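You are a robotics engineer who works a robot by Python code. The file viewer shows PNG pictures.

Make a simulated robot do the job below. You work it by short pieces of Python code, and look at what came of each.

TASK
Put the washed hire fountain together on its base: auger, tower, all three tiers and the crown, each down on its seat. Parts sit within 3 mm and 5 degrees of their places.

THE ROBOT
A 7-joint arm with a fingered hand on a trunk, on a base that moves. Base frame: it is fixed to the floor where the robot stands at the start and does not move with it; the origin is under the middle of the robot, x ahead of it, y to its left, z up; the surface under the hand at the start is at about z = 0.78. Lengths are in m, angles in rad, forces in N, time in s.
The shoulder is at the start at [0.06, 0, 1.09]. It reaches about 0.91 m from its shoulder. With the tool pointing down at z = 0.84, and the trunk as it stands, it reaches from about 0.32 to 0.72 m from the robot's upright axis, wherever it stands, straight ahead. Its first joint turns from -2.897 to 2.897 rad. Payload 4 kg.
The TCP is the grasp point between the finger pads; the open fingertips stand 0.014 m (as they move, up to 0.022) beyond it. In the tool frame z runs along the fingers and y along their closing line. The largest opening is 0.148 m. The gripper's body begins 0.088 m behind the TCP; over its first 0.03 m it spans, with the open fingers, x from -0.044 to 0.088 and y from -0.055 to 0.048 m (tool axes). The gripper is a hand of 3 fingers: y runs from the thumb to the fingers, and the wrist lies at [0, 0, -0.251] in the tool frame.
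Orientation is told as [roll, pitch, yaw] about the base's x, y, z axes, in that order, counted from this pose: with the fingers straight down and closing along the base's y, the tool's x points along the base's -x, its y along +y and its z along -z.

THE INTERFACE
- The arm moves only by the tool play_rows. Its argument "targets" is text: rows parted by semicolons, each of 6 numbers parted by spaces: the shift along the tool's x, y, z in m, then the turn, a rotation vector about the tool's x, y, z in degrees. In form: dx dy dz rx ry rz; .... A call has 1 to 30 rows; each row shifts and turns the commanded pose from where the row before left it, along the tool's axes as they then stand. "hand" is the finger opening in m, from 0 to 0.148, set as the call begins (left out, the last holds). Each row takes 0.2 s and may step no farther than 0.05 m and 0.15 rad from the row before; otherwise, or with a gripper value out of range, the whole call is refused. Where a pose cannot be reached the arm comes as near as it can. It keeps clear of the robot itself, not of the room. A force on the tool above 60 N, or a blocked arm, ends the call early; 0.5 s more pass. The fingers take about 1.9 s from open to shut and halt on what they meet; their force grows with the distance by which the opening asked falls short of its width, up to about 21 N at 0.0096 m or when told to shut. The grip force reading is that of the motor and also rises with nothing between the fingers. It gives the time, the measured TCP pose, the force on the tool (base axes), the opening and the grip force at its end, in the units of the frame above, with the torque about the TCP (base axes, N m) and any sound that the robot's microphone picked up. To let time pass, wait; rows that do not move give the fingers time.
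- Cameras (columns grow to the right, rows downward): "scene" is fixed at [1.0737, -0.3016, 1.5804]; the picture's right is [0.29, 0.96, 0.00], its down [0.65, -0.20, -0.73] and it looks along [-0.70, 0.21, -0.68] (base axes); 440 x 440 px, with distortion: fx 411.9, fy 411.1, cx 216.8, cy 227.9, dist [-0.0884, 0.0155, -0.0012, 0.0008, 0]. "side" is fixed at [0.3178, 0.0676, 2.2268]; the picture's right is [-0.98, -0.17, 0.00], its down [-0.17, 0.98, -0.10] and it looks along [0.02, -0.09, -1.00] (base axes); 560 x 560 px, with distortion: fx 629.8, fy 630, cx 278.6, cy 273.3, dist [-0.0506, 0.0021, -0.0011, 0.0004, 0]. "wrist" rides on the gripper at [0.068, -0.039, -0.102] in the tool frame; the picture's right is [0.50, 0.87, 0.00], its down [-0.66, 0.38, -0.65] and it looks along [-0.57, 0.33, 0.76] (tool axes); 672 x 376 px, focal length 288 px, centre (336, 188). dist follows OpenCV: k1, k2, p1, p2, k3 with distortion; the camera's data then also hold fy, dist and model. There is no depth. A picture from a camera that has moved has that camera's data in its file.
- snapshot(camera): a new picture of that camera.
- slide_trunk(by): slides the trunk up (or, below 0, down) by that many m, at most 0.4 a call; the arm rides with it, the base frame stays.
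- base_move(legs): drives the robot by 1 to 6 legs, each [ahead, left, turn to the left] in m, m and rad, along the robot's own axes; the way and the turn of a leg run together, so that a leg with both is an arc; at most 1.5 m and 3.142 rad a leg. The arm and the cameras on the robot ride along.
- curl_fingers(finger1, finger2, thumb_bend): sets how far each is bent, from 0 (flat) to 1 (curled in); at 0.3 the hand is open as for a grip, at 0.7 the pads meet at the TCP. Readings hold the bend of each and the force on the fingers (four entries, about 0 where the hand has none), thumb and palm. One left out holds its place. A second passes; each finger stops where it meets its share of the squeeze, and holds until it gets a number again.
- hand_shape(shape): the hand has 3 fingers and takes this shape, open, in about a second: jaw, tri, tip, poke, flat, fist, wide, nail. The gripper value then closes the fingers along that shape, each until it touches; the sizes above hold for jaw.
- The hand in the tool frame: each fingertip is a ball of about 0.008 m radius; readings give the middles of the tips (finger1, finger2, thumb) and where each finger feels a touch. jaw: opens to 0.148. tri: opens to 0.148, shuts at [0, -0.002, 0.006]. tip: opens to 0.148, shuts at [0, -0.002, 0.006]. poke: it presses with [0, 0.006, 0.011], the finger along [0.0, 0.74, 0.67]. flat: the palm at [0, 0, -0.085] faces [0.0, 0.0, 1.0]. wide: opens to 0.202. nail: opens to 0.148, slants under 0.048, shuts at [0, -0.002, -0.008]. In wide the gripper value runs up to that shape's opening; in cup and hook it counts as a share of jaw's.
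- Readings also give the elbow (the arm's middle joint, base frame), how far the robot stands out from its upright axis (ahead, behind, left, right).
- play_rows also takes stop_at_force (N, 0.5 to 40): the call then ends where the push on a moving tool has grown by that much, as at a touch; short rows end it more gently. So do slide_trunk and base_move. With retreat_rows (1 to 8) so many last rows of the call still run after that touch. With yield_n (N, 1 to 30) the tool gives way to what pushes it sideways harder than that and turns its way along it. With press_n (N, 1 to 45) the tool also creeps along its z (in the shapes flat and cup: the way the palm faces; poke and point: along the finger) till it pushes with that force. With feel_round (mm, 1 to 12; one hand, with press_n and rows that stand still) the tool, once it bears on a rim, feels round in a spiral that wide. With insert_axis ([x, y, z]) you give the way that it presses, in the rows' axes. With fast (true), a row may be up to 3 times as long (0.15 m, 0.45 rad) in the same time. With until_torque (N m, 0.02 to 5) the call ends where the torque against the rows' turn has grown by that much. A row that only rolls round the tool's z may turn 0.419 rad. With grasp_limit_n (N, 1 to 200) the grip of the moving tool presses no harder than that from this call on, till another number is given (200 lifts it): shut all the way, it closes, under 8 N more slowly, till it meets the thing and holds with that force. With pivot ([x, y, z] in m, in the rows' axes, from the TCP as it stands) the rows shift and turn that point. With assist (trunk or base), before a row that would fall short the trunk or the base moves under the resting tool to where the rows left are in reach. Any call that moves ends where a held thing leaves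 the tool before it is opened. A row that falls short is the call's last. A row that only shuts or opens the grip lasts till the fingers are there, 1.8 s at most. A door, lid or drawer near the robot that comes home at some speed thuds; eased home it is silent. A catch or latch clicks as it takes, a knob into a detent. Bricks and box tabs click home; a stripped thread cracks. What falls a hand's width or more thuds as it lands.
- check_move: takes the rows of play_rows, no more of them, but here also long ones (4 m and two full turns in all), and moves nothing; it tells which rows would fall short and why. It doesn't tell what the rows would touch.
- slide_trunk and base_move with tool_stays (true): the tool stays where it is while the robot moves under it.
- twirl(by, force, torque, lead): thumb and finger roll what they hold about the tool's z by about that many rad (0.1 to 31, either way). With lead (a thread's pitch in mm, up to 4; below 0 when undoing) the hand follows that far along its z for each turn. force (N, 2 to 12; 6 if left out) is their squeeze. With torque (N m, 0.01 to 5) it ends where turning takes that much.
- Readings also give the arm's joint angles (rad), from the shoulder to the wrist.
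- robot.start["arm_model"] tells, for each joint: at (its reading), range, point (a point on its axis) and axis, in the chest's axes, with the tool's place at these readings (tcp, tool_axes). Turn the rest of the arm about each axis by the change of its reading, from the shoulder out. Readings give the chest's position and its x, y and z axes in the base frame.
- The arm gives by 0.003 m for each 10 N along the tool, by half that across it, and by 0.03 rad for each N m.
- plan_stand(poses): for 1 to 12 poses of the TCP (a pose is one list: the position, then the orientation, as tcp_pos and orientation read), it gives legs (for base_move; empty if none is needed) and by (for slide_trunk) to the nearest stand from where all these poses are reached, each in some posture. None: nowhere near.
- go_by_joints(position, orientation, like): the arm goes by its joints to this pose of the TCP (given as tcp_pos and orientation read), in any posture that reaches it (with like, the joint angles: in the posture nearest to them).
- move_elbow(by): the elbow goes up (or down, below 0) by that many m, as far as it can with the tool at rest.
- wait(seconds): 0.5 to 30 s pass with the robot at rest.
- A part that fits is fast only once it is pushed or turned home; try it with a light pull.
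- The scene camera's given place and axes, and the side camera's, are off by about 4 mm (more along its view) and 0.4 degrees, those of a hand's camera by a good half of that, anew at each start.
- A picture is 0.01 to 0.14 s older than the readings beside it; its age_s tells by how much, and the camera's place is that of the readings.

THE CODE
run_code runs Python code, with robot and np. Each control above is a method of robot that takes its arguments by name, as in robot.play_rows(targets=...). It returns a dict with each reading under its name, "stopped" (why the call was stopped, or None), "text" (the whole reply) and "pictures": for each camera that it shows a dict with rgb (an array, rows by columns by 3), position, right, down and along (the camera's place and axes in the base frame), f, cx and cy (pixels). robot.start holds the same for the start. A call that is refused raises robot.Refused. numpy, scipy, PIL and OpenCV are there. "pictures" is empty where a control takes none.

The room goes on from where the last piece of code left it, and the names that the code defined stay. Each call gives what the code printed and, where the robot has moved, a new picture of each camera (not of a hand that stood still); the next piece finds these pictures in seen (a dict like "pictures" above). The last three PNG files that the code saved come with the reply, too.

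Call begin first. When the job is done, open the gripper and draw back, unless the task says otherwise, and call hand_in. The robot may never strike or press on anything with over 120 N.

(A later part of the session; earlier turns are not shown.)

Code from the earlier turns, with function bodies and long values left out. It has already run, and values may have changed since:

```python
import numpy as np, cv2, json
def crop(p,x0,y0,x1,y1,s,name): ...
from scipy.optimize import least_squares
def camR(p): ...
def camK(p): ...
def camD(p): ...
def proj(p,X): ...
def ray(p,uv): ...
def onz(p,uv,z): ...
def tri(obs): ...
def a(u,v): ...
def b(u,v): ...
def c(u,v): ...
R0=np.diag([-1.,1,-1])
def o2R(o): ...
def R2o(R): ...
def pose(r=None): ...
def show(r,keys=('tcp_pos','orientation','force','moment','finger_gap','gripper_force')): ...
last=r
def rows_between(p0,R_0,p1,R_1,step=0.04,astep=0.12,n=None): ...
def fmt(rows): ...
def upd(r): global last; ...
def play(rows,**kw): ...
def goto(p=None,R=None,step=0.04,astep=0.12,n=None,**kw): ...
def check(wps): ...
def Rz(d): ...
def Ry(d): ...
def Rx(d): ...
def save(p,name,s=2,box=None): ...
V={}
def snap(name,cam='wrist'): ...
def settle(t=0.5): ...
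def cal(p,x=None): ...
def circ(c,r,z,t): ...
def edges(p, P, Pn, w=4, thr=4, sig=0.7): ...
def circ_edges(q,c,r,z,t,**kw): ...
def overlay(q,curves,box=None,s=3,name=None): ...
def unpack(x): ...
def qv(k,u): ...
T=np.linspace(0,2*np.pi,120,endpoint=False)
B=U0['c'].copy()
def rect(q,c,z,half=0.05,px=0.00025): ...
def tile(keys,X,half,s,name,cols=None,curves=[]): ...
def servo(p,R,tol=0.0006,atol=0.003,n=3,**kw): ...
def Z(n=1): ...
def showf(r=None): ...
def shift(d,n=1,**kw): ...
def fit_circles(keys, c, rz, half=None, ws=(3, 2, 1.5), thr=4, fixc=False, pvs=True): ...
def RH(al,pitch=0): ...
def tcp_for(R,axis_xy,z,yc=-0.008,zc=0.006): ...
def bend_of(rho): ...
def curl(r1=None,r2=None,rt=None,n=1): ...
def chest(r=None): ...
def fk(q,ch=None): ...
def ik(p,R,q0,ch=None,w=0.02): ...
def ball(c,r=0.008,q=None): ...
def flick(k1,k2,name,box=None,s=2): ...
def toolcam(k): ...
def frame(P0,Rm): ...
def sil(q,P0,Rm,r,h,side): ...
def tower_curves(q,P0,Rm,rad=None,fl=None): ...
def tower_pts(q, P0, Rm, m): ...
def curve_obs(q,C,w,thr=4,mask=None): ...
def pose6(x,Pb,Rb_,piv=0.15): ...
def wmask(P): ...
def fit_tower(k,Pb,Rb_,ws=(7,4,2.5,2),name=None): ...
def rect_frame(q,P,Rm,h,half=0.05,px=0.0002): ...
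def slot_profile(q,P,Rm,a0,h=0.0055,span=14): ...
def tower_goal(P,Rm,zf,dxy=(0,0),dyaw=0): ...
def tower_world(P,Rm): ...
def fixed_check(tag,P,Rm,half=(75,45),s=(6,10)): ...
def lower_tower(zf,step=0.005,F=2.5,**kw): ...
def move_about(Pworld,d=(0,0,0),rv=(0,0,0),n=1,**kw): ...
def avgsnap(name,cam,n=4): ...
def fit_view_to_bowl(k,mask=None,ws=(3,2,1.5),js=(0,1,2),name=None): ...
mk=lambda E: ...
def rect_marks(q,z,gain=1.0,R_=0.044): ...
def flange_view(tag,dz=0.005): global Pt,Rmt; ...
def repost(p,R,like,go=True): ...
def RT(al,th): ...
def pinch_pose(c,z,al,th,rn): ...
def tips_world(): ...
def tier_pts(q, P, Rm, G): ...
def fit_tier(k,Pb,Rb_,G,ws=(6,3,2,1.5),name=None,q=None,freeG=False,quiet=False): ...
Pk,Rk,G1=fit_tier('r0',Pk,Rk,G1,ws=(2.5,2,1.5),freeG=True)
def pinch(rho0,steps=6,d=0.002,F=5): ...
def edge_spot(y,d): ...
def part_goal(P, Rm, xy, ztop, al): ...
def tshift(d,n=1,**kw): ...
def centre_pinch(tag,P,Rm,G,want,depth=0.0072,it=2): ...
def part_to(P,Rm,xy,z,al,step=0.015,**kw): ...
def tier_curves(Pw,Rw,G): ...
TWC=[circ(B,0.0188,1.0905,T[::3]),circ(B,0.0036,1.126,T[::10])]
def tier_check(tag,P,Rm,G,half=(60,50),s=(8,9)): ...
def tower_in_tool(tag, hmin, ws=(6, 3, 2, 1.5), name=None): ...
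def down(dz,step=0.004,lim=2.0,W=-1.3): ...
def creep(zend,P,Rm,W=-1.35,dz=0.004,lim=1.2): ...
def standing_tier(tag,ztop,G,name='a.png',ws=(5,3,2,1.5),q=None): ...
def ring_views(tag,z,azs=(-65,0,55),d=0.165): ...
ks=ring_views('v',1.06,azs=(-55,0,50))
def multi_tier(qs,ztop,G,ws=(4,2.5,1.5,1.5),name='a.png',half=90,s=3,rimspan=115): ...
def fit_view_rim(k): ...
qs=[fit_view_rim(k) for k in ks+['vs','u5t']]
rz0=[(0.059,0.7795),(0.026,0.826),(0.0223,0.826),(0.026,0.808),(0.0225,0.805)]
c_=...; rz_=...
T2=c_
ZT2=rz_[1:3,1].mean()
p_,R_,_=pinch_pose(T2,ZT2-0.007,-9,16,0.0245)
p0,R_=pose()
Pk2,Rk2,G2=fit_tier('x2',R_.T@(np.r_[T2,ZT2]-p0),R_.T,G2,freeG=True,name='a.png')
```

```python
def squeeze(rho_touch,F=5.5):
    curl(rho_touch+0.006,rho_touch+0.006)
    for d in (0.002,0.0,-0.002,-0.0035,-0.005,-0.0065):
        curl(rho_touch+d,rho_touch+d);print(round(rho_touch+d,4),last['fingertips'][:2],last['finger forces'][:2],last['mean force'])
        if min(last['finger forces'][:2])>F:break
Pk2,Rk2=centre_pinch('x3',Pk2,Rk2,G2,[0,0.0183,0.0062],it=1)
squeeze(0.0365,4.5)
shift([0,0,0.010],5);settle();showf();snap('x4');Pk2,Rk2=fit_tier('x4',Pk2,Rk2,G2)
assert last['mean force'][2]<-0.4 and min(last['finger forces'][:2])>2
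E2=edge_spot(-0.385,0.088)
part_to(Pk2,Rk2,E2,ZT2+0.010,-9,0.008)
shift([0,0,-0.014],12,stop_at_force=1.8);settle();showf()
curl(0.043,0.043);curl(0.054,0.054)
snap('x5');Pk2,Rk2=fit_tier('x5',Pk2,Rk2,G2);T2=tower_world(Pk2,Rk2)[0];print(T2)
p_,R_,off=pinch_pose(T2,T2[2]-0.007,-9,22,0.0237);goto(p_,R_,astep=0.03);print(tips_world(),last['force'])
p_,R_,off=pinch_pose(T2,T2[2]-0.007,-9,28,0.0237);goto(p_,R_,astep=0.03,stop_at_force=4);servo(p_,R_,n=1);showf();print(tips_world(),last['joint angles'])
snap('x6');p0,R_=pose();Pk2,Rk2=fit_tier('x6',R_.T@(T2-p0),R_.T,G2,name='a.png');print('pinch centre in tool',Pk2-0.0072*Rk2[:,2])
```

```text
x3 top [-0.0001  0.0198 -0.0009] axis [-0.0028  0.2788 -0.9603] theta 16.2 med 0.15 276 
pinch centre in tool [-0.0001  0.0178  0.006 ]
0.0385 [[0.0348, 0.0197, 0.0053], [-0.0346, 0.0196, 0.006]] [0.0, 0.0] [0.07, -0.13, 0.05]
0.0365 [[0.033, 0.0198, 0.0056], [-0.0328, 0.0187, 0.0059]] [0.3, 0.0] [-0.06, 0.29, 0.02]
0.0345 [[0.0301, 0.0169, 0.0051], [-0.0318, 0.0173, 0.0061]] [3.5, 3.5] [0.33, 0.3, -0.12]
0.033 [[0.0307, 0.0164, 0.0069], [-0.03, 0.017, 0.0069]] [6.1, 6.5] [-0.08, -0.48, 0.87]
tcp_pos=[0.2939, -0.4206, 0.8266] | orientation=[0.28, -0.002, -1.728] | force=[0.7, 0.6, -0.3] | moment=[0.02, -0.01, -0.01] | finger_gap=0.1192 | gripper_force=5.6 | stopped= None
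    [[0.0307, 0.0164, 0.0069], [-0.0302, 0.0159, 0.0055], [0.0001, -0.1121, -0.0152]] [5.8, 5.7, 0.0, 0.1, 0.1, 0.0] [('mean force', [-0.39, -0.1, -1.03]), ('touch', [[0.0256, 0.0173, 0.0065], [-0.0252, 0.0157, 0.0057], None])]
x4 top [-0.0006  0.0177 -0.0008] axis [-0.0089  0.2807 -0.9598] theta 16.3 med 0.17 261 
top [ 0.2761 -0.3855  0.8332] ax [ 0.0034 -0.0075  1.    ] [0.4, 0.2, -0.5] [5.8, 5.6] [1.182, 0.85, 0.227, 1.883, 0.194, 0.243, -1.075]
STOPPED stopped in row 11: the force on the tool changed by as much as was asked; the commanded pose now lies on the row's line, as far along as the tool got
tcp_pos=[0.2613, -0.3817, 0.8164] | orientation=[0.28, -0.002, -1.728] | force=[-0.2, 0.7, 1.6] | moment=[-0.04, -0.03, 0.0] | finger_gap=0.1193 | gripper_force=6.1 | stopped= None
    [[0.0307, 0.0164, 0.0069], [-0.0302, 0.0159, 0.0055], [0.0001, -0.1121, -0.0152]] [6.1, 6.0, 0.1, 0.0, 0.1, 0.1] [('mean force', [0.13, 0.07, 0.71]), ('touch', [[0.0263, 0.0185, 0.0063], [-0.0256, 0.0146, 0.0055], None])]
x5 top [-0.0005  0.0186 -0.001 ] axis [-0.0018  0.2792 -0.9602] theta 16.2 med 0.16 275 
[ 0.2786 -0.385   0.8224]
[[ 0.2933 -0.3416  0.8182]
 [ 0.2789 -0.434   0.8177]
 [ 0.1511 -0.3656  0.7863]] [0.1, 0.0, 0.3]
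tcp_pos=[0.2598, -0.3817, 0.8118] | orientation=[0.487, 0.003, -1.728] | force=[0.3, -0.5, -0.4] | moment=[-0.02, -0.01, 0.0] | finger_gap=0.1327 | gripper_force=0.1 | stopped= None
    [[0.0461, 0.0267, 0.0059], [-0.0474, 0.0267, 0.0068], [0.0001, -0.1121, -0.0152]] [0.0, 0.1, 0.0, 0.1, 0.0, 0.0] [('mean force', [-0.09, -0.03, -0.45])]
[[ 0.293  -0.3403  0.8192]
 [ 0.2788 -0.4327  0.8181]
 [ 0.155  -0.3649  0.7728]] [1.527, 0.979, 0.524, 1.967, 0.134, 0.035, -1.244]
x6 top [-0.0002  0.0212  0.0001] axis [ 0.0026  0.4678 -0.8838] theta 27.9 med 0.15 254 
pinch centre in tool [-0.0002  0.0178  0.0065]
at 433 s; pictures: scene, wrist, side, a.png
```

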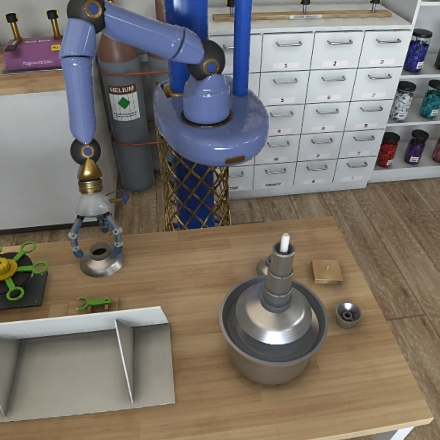

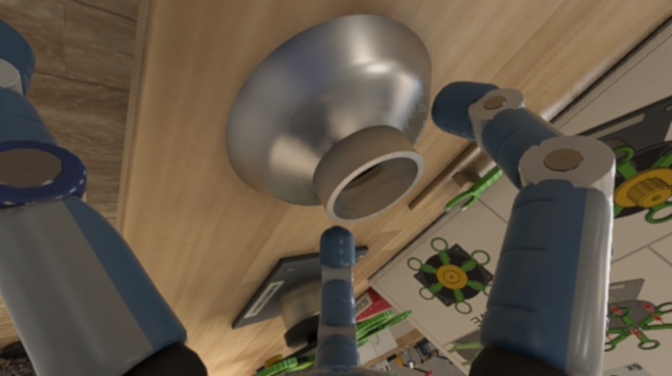

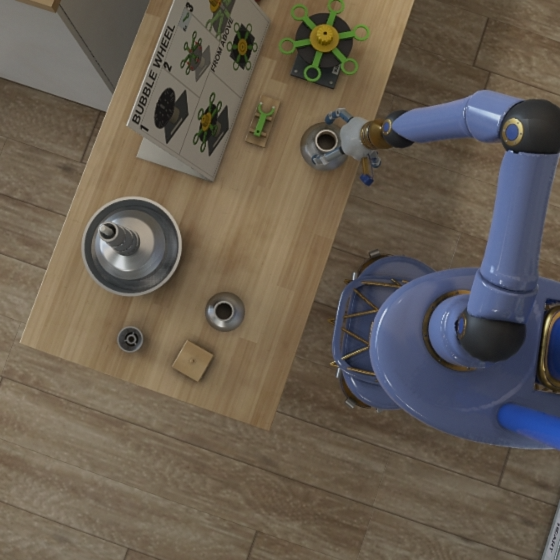

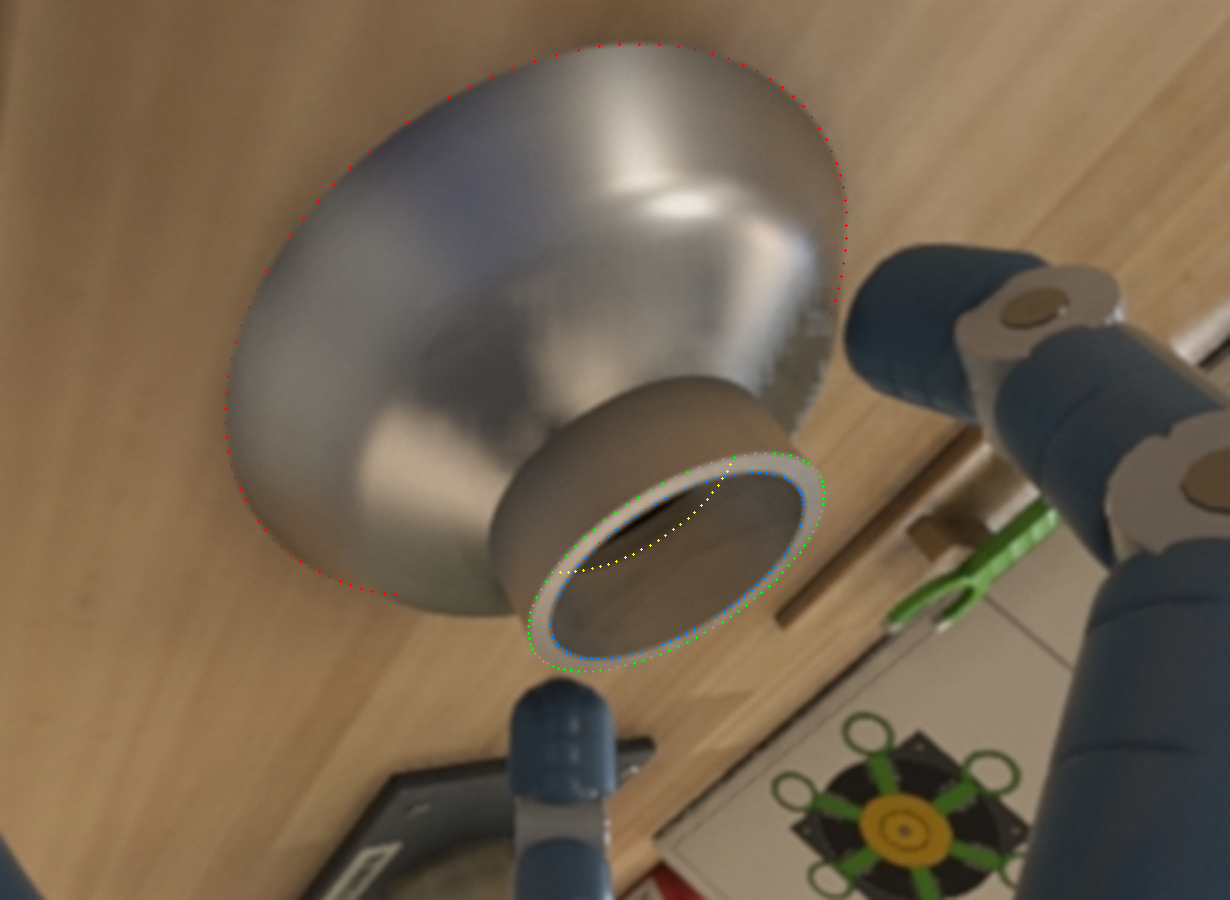

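```python
squeeze(0.0365,4.5)
shift([0,0,0.010],5);settle();showf();snap('x7');Pk2,Rk2=fit_tier('x7',Pk2,Rk2,G2)
assert last['mean force'][2]<-0.4 and min(last['finger forces'][:2])>3
part_to(Pk2,Rk2,T2,0.92,-9,0.012)
part_to(Pk2,Rk2,[0.38,-0.24],1.05,-9)
part_to(Pk2,Rk2,[0.48,-0.12],1.183,-7)
part_to(Pk2,Rk2,B,1.183,-5,0.012)
settle();snap('y0');Pk2,Rk2=fit_tier('y0',Pk2,Rk2,G2,ws=(3,2,1.5));showf();W2=last['mean force'][2]
for z in (1.15,1.125):
    r=part_to(Pk2,Rk2,B,z,-5,0.005)
p_,R_=part_goal(Pk2,Rk2,B,1.12,-5);servo(p_,R_,n=2);showf()
snap('y1');tier_check('y1',Pk2,Rk2,G2,half=(60,45),s=(8,10))
```

```text
0.0385 [[0.034, 0.02, 0.0059], [-0.0344, 0.02, 0.0064]] [0.0, 0.1] [-0.17, 0.19, 0.08]
0.0365 [[0.0336, 0.0188, 0.0052], [-0.0328, 0.0192, 0.0064]] [0.2, 0.1] [0.01, 0.18, -0.06]
0.0345 [[0.0316, 0.0168, 0.0051], [-0.0323, 0.0173, 0.0059]] [2.9, 2.5] [0.38, 0.35, 0.26]
0.033 [[0.0315, 0.0169, 0.0065], [-0.0307, 0.0163, 0.0064]] [5.8, 6.4] [0.15, -0.19, 0.95]
tcp_pos=[0.26, -0.3821, 0.8232] | orientation=[0.485, 0.003, -1.728] | force=[0.3, 0.2, -0.7] | moment=[0.0, -0.01, 0.0] | finger_gap=0.1199 | gripper_force=4.9 | stopped= None
    [[0.0298, 0.0177, 0.0058], [-0.0324, 0.02, 0.0063], [0.0001, -0.1121, -0.0152]] [5.1, 5.0, 0.1, 0.0, 0.0, 0.0] [('mean force', [-0.1, 0.13, -1.3]), ('touch', [[0.0244, 0.0181, 0.0055], [-0.0257, 0.0189, 0.006], None])]
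x7 top [-0.0016  0.021  -0.0005] axis [ 0.0041  0.4472 -0.8944] theta 26.6 med 0.14 247 
top [ 0.2778 -0.3857  0.921 ] ax [-0.0041  0.0018  1.    ] [-0.6, 0.9, -0.5] [5.0, 5.1] [1.534, 0.703, 0.553, 2.019, 0.176, 0.236, -1.155]
top [ 0.3821 -0.2392  1.0479] ax [ 0.0056 -0.0008  1.    ] [-0.6, 0.1, -0.9] [5.1, 5.1] [1.047, 0.269, 0.471, 2.115, 0.215, 0.382, -0.646]
top [ 0.4792 -0.1195  1.1834] ax [-0.0063  0.0009  1.    ] [-0.7, -0.2, -0.9] [5.0, 5.1] [0.653, 0.182, 0.454, 1.758, -0.04, 0.756, -0.08]
top [ 0.6531 -0.063   1.1826] ax [0.0039 0.0018 1.    ] [-0.2, -0.1, -1.3] [5.1, 5.1] [0.26, 0.728, 0.37, 0.927, -0.302, 1.066, 0.134]
y0 top [-0.0018  0.021  -0.0001] axis [ 0.0045  0.4346 -0.9006] theta 25.8 med 0.17 252 
tcp_pos=[0.635, -0.0595, 1.1726] | orientation=[0.462, 0.002, -1.657] | force=[-0.1, 0.2, -0.7] | moment=[0.02, -0.02, 0.04] | finger_gap=0.1199 | gripper_force=5.0 | stopped= None
    [[0.0298, 0.0177, 0.0058], [-0.0324, 0.02, 0.0063], [0.0001, -0.1121, -0.0152]] [5.1, 5.1, 0.0, 0.0, 0.0, 0.0] [('mean force', [-0.13, -0.01, -0.8]), ('touch', [[0.0237, 0.0191, 0.0062], [-0.0261, 0.0196, 0.0059], None])]
top [ 0.6525 -0.0617  1.1496] ax [0.0057 0.0011 1.    ] [0.8, 0.5, -0.2] [5.1, 5.1] [0.265, 0.737, 0.361, 1.007, -0.302, 0.995, 0.147]
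top [ 0.6515 -0.0616  1.125 ] ax [-0.0019 -0.0053  1.    ] [-0.3, 0.2, -1.4] [5.0, 5.1] [0.276, 0.735, 0.354, 1.091, -0.302, 0.906, 0.159]
tcp_pos=[0.6335, -0.0585, 1.1106] | orientation=[0.451, 0.002, -1.658] | force=[0.5, 0.7, -1.1] | moment=[-0.02, 0.03, 0.02] | finger_gap=0.1199 | gripper_force=5.0 | stopped= None
    [[0.0298, 0.0177, 0.0058], [-0.0324, 0.02, 0.0063], [0.0001, -0.1121, -0.0152]] [5.0, 5.2, 0.0, 0.0, 0.0, 0.0] [('mean force', [-0.46, 0.1, -0.93]), ('touch', [[0.0245, 0.0189, 0.006], [-0.0253, 0.0195, 0.0055], None])]
top [ 0.6521 -0.0619  1.1199] ax [-0.0012  0.0027  1.    ]
at 458 s; pictures: scene, wrist, side, b.png, c.png
```

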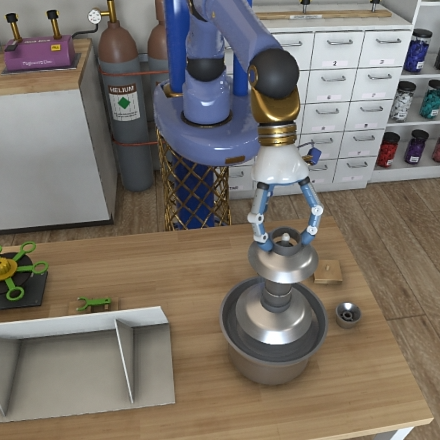

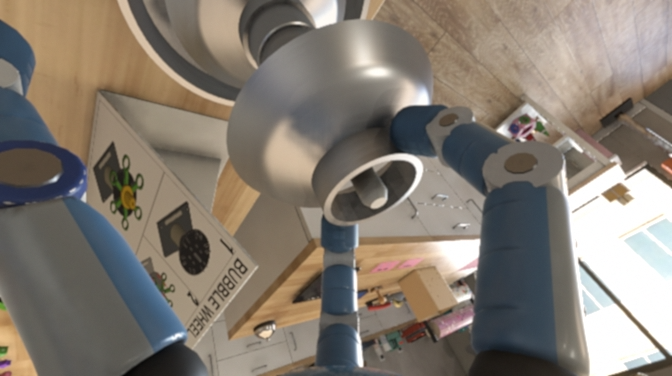

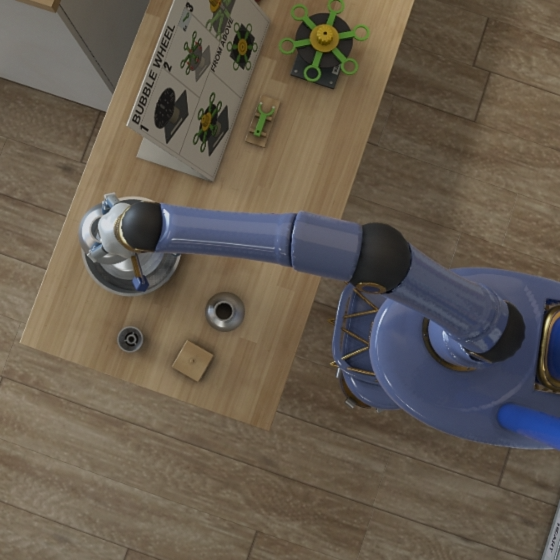

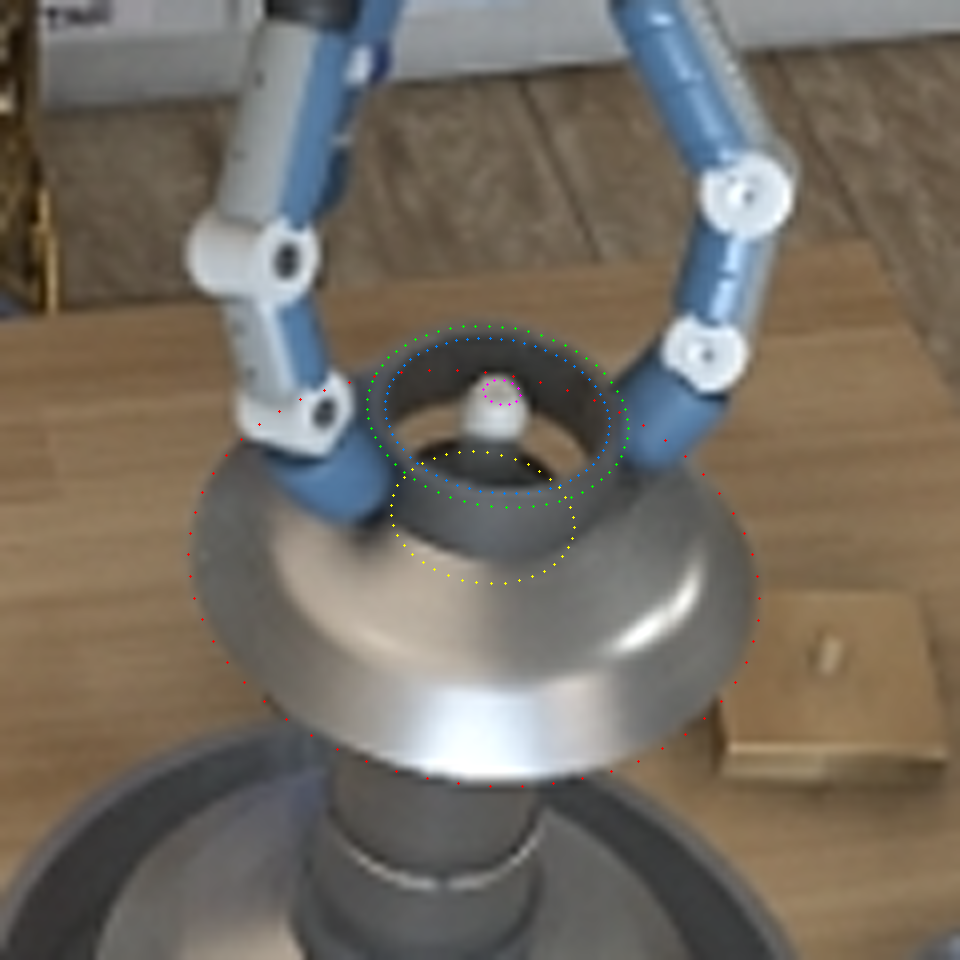

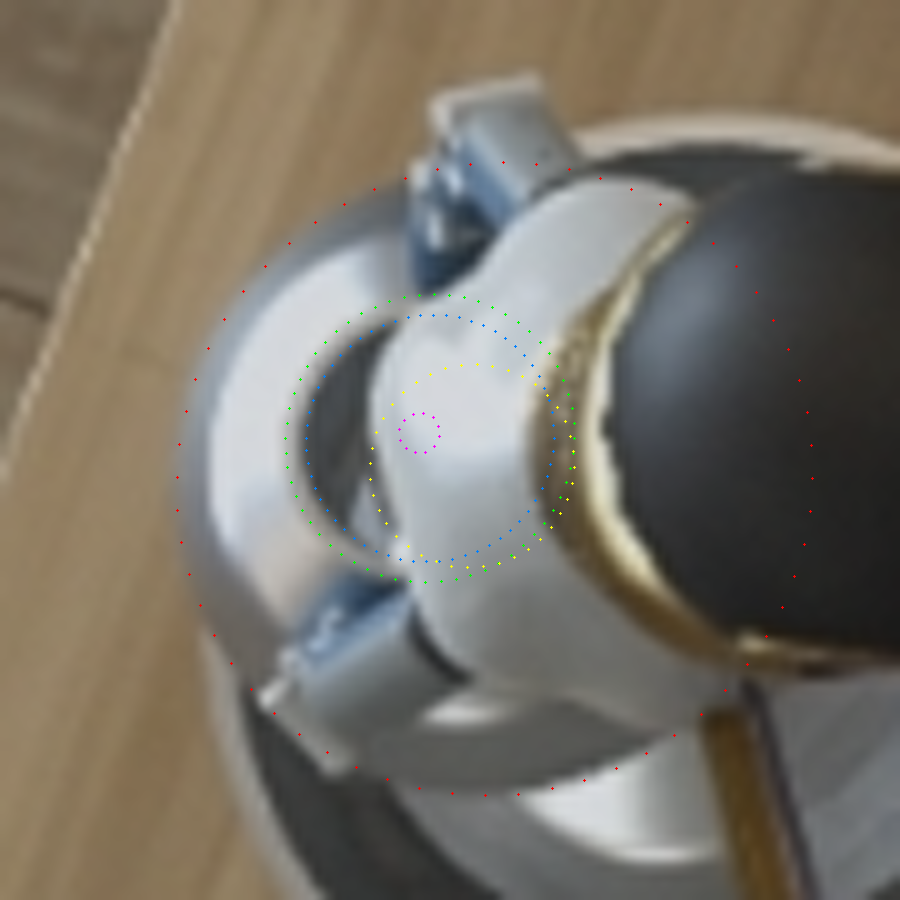

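```python
Pk2,Rk2=fit_tier('y1',Pk2,Rk2,G2,ws=(2,1.5))
W2=-0.9
part_to(Pk2,Rk2,B+[0,-0.0005],1.112,-5,0.004)
ok=down(0.044,W=W2);settle();showf();snap('y2');Pk2,Rk2=fit_tier('y2',Pk2,Rk2,G2,ws=(2,1.5))
Pw,Rw=tower_world(Pk2,Rk2);Bs=tower_in_tool('y2',Pw[2]-0.870+0.004,name='a.png');print(Pw,Rw[:,2],'tier - tower',Pw[:2]-Bs)
if ok: f=creep(1.035,Pk2,Rk2,W=W2)
snap('y3');Pk2,Rk2=fit_tier('y3',Pk2,Rk2,G2,ws=(4,2,1.5),name='a.png')
tier_check('y3',Pk2,Rk2,G2,half=(70,45),s=(7,10))
```

```text
y1 top [-0.0018  0.021  -0.0001] axis [ 0.0032  0.4343 -0.9008] theta 25.7 med 0.18 246 
top [ 0.6522 -0.0625  1.1116] ax [-0.0016  0.0014  1.    ] [-0.6, 0.6, -1.8] [5.1, 5.2] [0.267, 0.749, 0.344, 1.103, -0.312, 0.88, 0.166]
tcp_pos=[0.6339, -0.0588, 1.0589] | orientation=[0.447, 0.002, -1.657] | force=[0.2, 0.3, -1.3] | moment=[0.03, -0.01, -0.02] | finger_gap=0.1199 | gripper_force=4.7 | stopped= None
    [[0.0298, 0.0177, 0.0058], [-0.0324, 0.02, 0.0063], [0.0001, -0.1121, -0.0152]] [5.1, 5.1, 0.0, 0.0, 0.0, 0.1] [('mean force', [-0.03, -0.21, -0.91]), ('touch', [[0.0238, 0.019, 0.0059], [-0.0265, 0.0188, 0.0061], None])]
y2 top [-0.0018  0.021  -0.0002] axis [ 0.0032  0.4321 -0.9018] theta 25.6 med 0.23 186 
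tower seen at [ 0.6486 -0.0613] n 46 med 0.12
[ 0.6525 -0.0622  1.0681] [-0.      0.0012  1.    ] tier - tower [ 0.0039 -0.0009]
[ 0.6526 -0.0613  1.0637] [-0.17  0.21  0.32] [5.0, 5.0, 0.1, 0.1, 0.1, 0.0]
[ 0.6524 -0.0625  1.0608] [ 0.28 -0.72  0.38] [3.1, 4.2, 0.0, 0.0, 0.0, 0.0]
[ 0.6529 -0.0633  1.0558] [ 0.01 -0.44  0.07] [0.9, 2.1, 0.0, 0.1, 0.0, 0.0]
[ 0.6519 -0.0604  1.0517] [ 0.39 -0.18  0.47] [4.1, 4.1, 0.1, 0.0, 0.0, 0.0]
[ 0.6523 -0.0615  1.0479] [ 0.32 -1.06  1.35] [2.2, 3.3, 0.0, 0.1, 0.0, 0.1]
y3 top [-0.0008  0.0195 -0.0013] axis [ 0.0164  0.4216 -0.9066] theta 24.9 med 0.4 85 
top [ 0.6506 -0.0604  1.0482] ax [-0.0135  0.0146  0.9998]
at 471 s; pictures: scene, wrist, side, a.png, b.png, c.png
```

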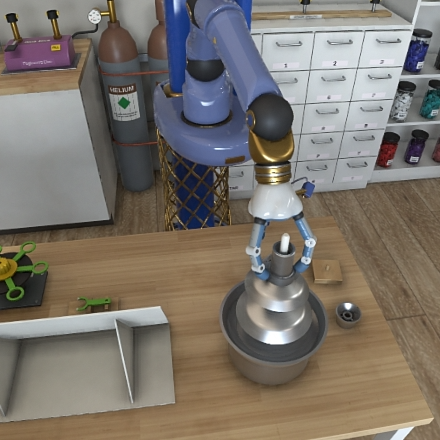

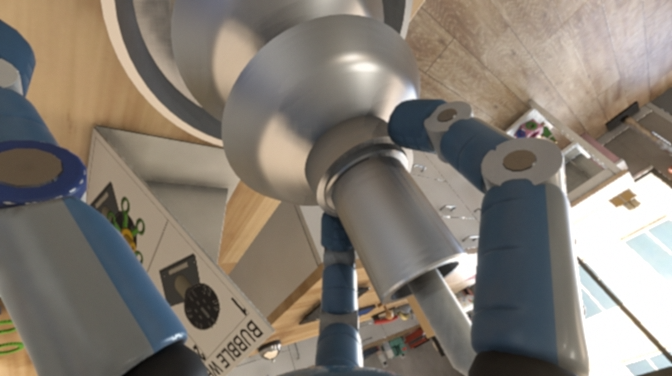

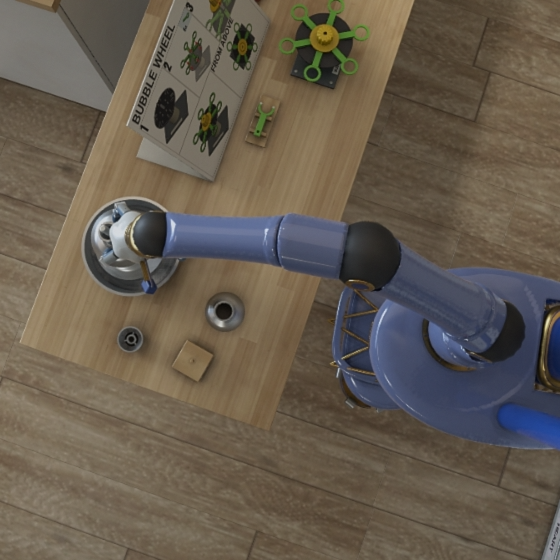

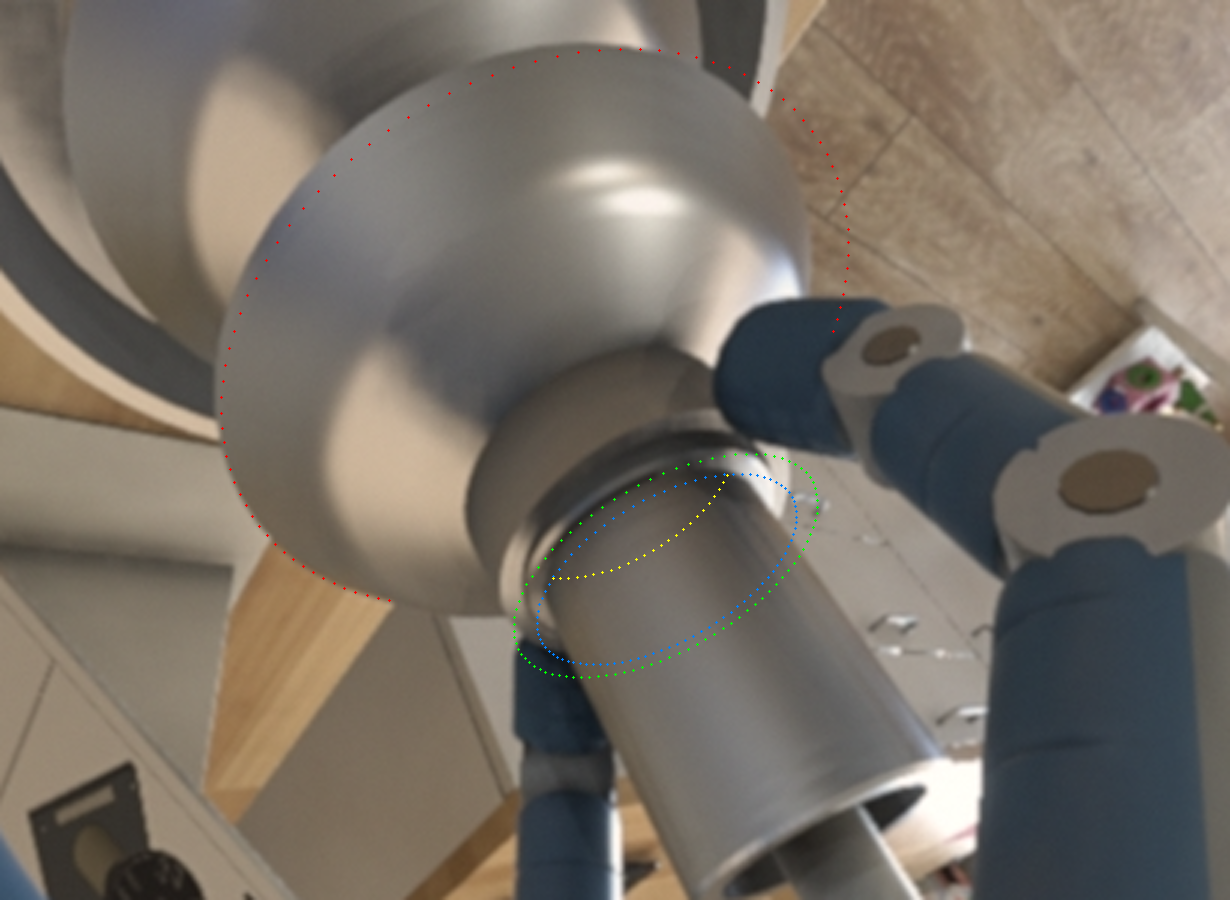

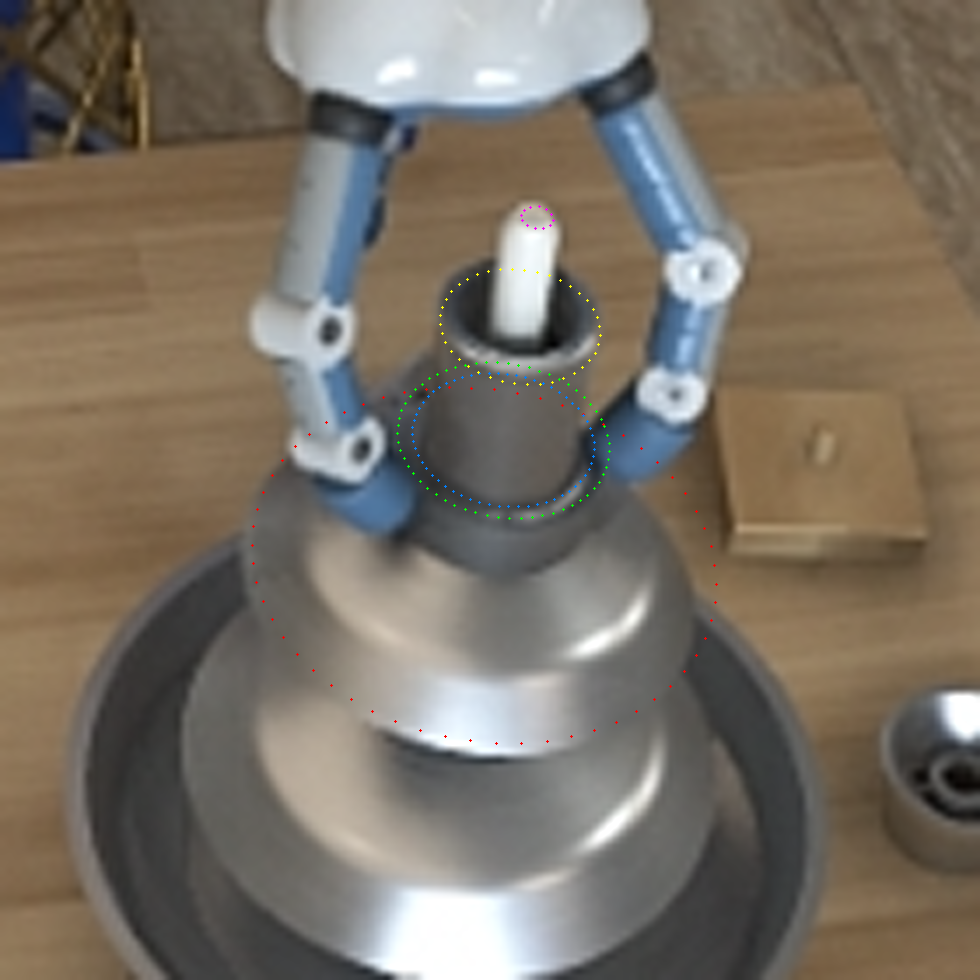

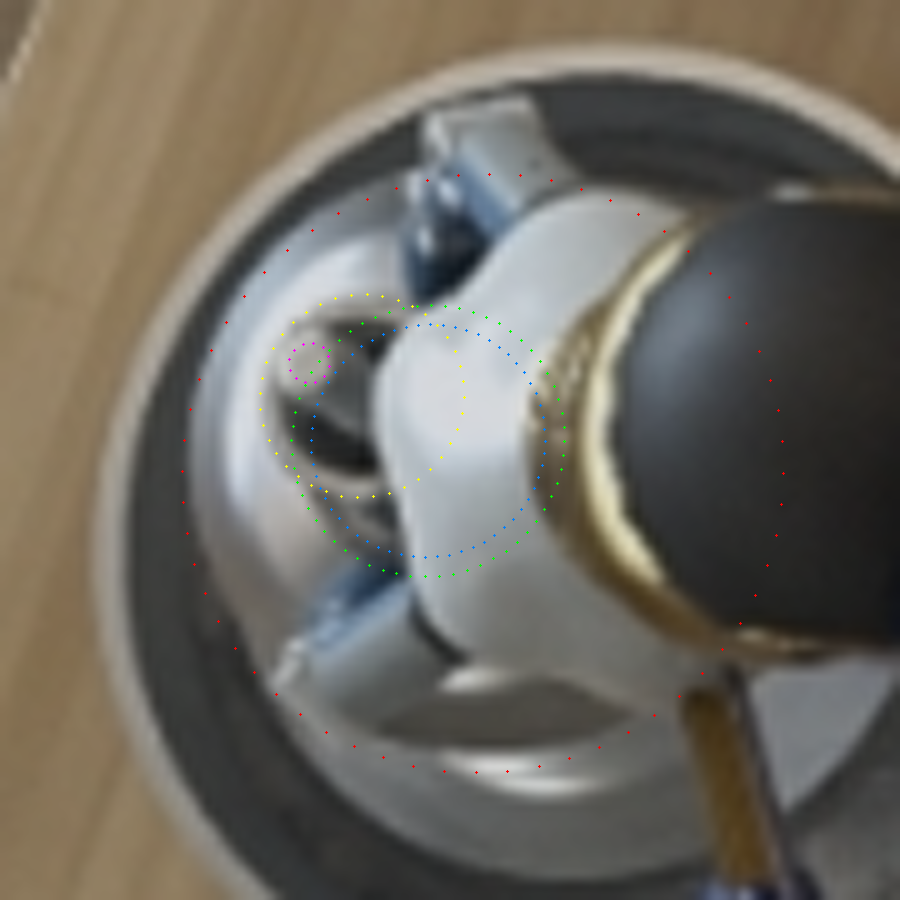

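```python
showf();print(tips_world())
Pq,Rq=fit_tier('y3',Pk2-0.005*Rk2[:,2],Rk2,G2,ws=(12,8,5,3,2,1.5),name='a.png');print(tower_world(Pq,Rq))
multi_tier([cal(V['y3']),cal(V['y3s']),cal(V['y3t'])],1.043,G2,ws=(10,6,3,2,1.5),name='b.png',half=110,s=3);
```

```text
tcp_pos=[0.6337, -0.0581, 1.0386] | orientation=[0.45, 0.003, -1.657] | force=[1.2, 0.0, -0.2] | moment=[0.01, 0.01, -0.04] | finger_gap=0.1183 | gripper_force=2.8 | stopped= None
    [[0.0306, 0.0162, 0.0062], [-0.0318, 0.0189, 0.0056], [0.0001, -0.1121, -0.0152]] [2.2, 3.3, 0.0, 0.1, 0.0, 0.1] [('mean force', [0.32, -1.06, 0.45]), ('touch', [[0.0242, 0.0164, 0.0067], [-0.0247, 0.0192, 0.0067], None])]
[[ 0.6536 -0.0291  1.0402]
 [ 0.6503 -0.0915  1.0417]
 [ 0.5266 -0.0486  1.0035]]
y3 top [-0.0025  0.0185  0.0069] axis [ 0.0088  0.4846 -0.8747] theta 29.0 med 0.44 128 
(array([ 0.6531, -0.0623,  1.0405]), array([[ 0.9959, -0.0706,  0.0561],
       [ 0.0706,  0.9975,  0.0009],
       [-0.0561,  0.003 ,  0.9984]]))
top [ 0.6509 -0.0609  1.0435] off [-1.3767  0.9154] rim centre [ 0.6543 -0.0651  0.9996] axis [-0.0763  0.0959  0.9925] tilt 7.04 med 0.33 163
at 471 s; pictures: a.png, b.png
```

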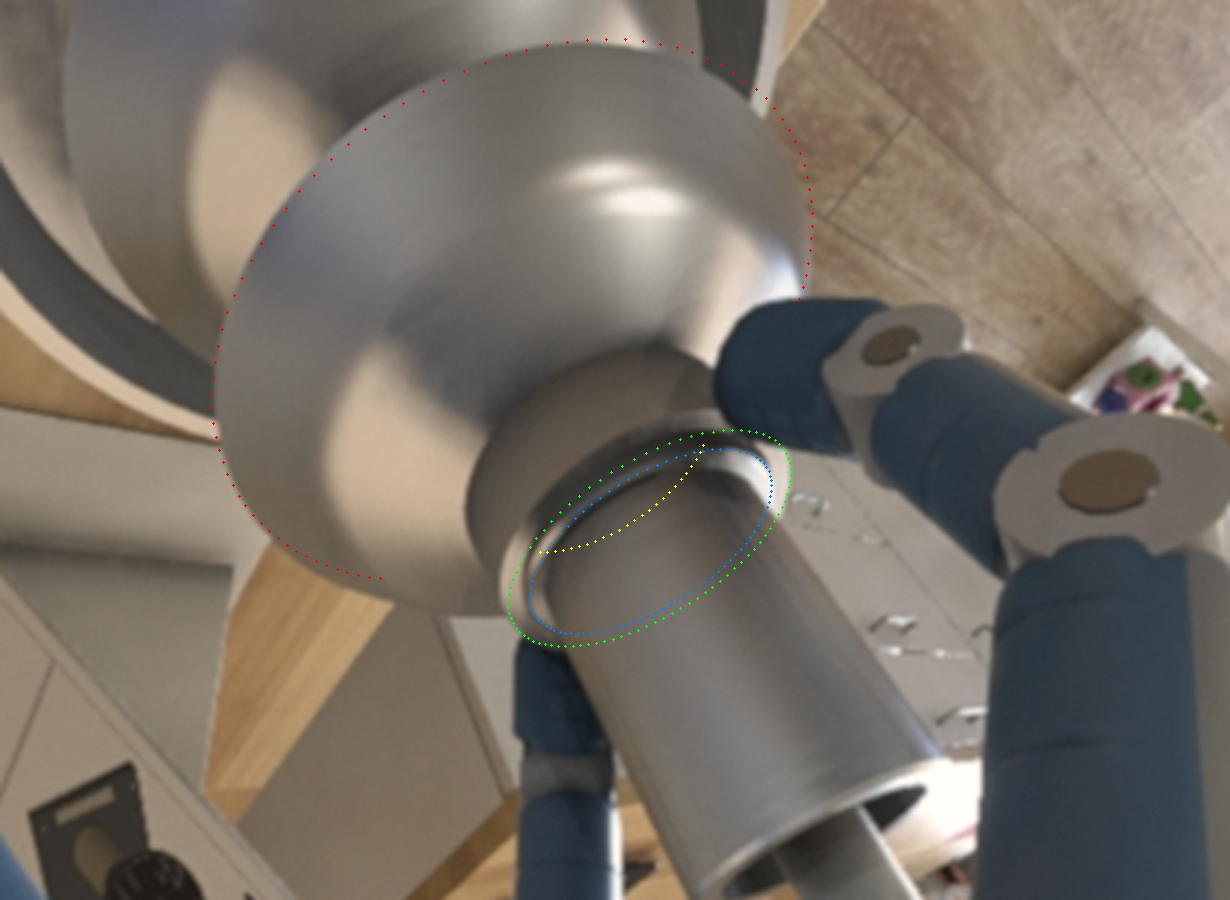

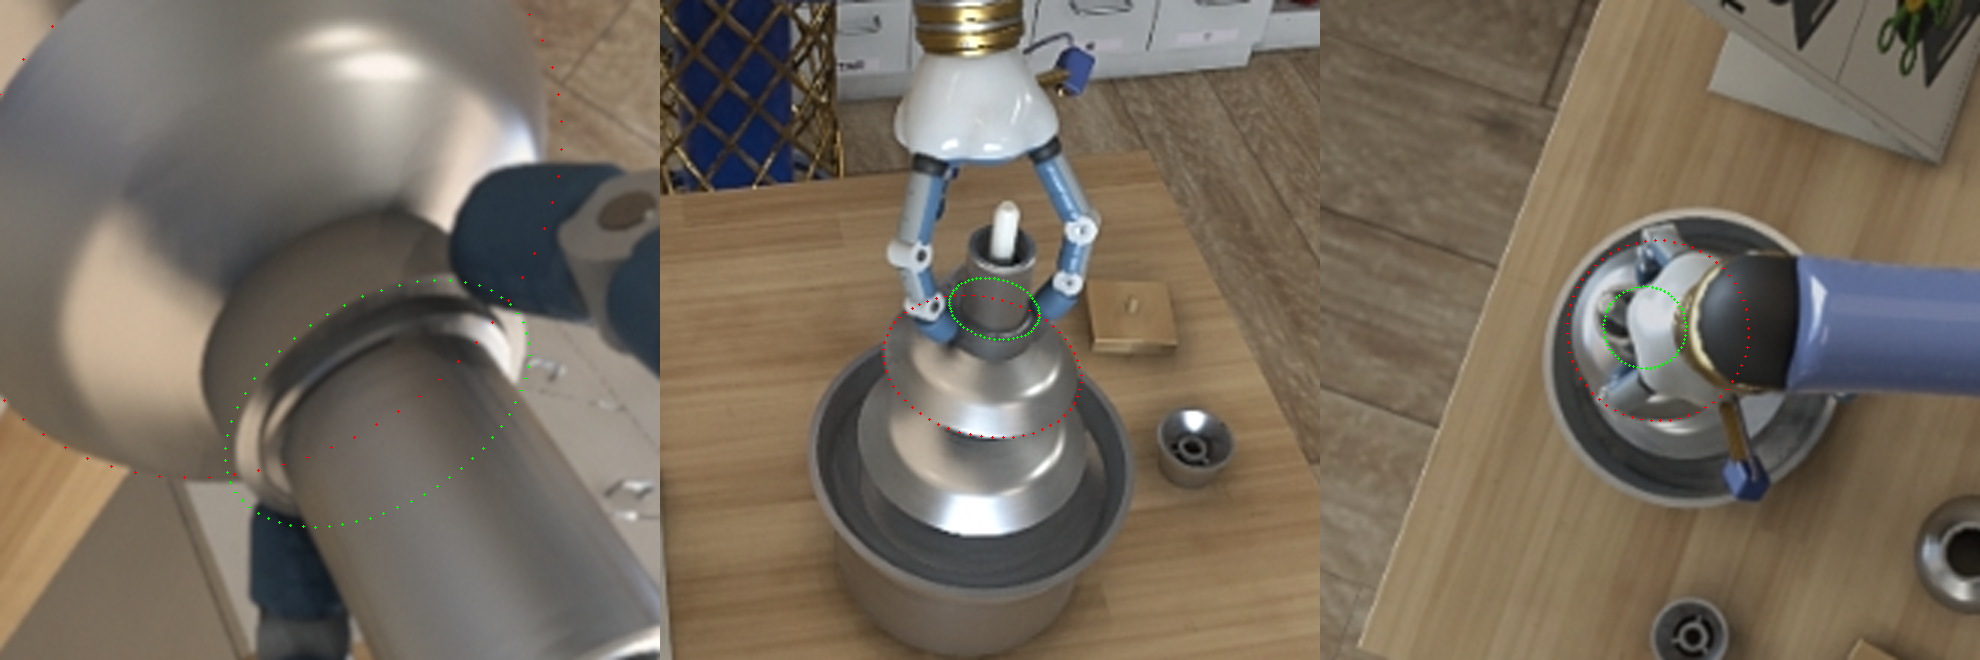

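```python
shift([0.0003,-0.001,0]);settle();showf()
for i in range(9):
    shift([0,0,-0.003],2);r=settle();print(tips_world()[:2].ravel().round(4),r['mean force'],r['finger forces'][:2])
    if r['mean force'][2]>2.0 or max(r['finger forces'][:2])<0.3: break
snap('y4');snap('y4s','scene');save(V['y4'],'a.png',3,(150,0,560,300));tile(['y4s'],[B[0],B[1],1.0],70,7,'b.png',curves=tier_curves(np.r_[B,1.0163],np.eye(3),G2)+TWC);
```

```text
tcp_pos=[0.6332, -0.0587, 1.0392] | orientation=[0.449, 0.002, -1.657] | force=[-0.4, 1.9, -1.4] | moment=[0.0, 0.0, 0.04] | finger_gap=0.1203 | gripper_force=5.2 | stopped= None
    [[0.0305, 0.0186, 0.0061], [-0.0313, 0.018, 0.0062], [0.0001, -0.1121, -0.0152]] [5.0, 4.1, 0.0, 0.0, 0.0, 0.1] [('mean force', [0.25, 0.74, -0.85]), ('touch', [[0.0233, 0.0177, 0.0078], [-0.0249, 0.0173, 0.0068], None])]
[ 0.6558 -0.0305  1.0402  0.6494 -0.0921  1.0385] [0.16, 1.28, -0.54] [5.1, 4.1]
[ 0.6564 -0.0321  1.0376  0.65   -0.0937  1.0359] [-0.08, 1.37, -0.85] [5.3, 4.1]
[ 0.6561 -0.0317  1.0328  0.6497 -0.0933  1.0311] [-0.2, 0.24, -0.75] [4.9, 4.3]
[ 0.6553 -0.0308  1.0309  0.6489 -0.0924  1.0292] [-0.13, 0.54, -1.03] [5.0, 4.2]
[ 0.6556 -0.0321  1.0278  0.649  -0.0936  1.0268] [0.13, 0.16, -0.63] [4.5, 4.4]
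[ 0.6557 -0.0316  1.0238  0.6491 -0.0931  1.0228] [-0.42, 0.71, -0.85] [4.8, 4.0]
[ 0.6565 -0.032   1.0201  0.6499 -0.0935  1.0191] [0.05, 0.87, -0.71] [4.8, 3.9]
[ 0.6561 -0.0311  1.0171  0.6495 -0.0926  1.0161] [-0.03, 1.0, 0.61] [5.2, 4.4]
[ 0.6572 -0.0306  1.0155  0.6523 -0.091   1.0152] [-0.7, 0.21, 3.53] [5.2, 4.7]
at 483 s; pictures: scene, wrist, side, a.png, b.png
```

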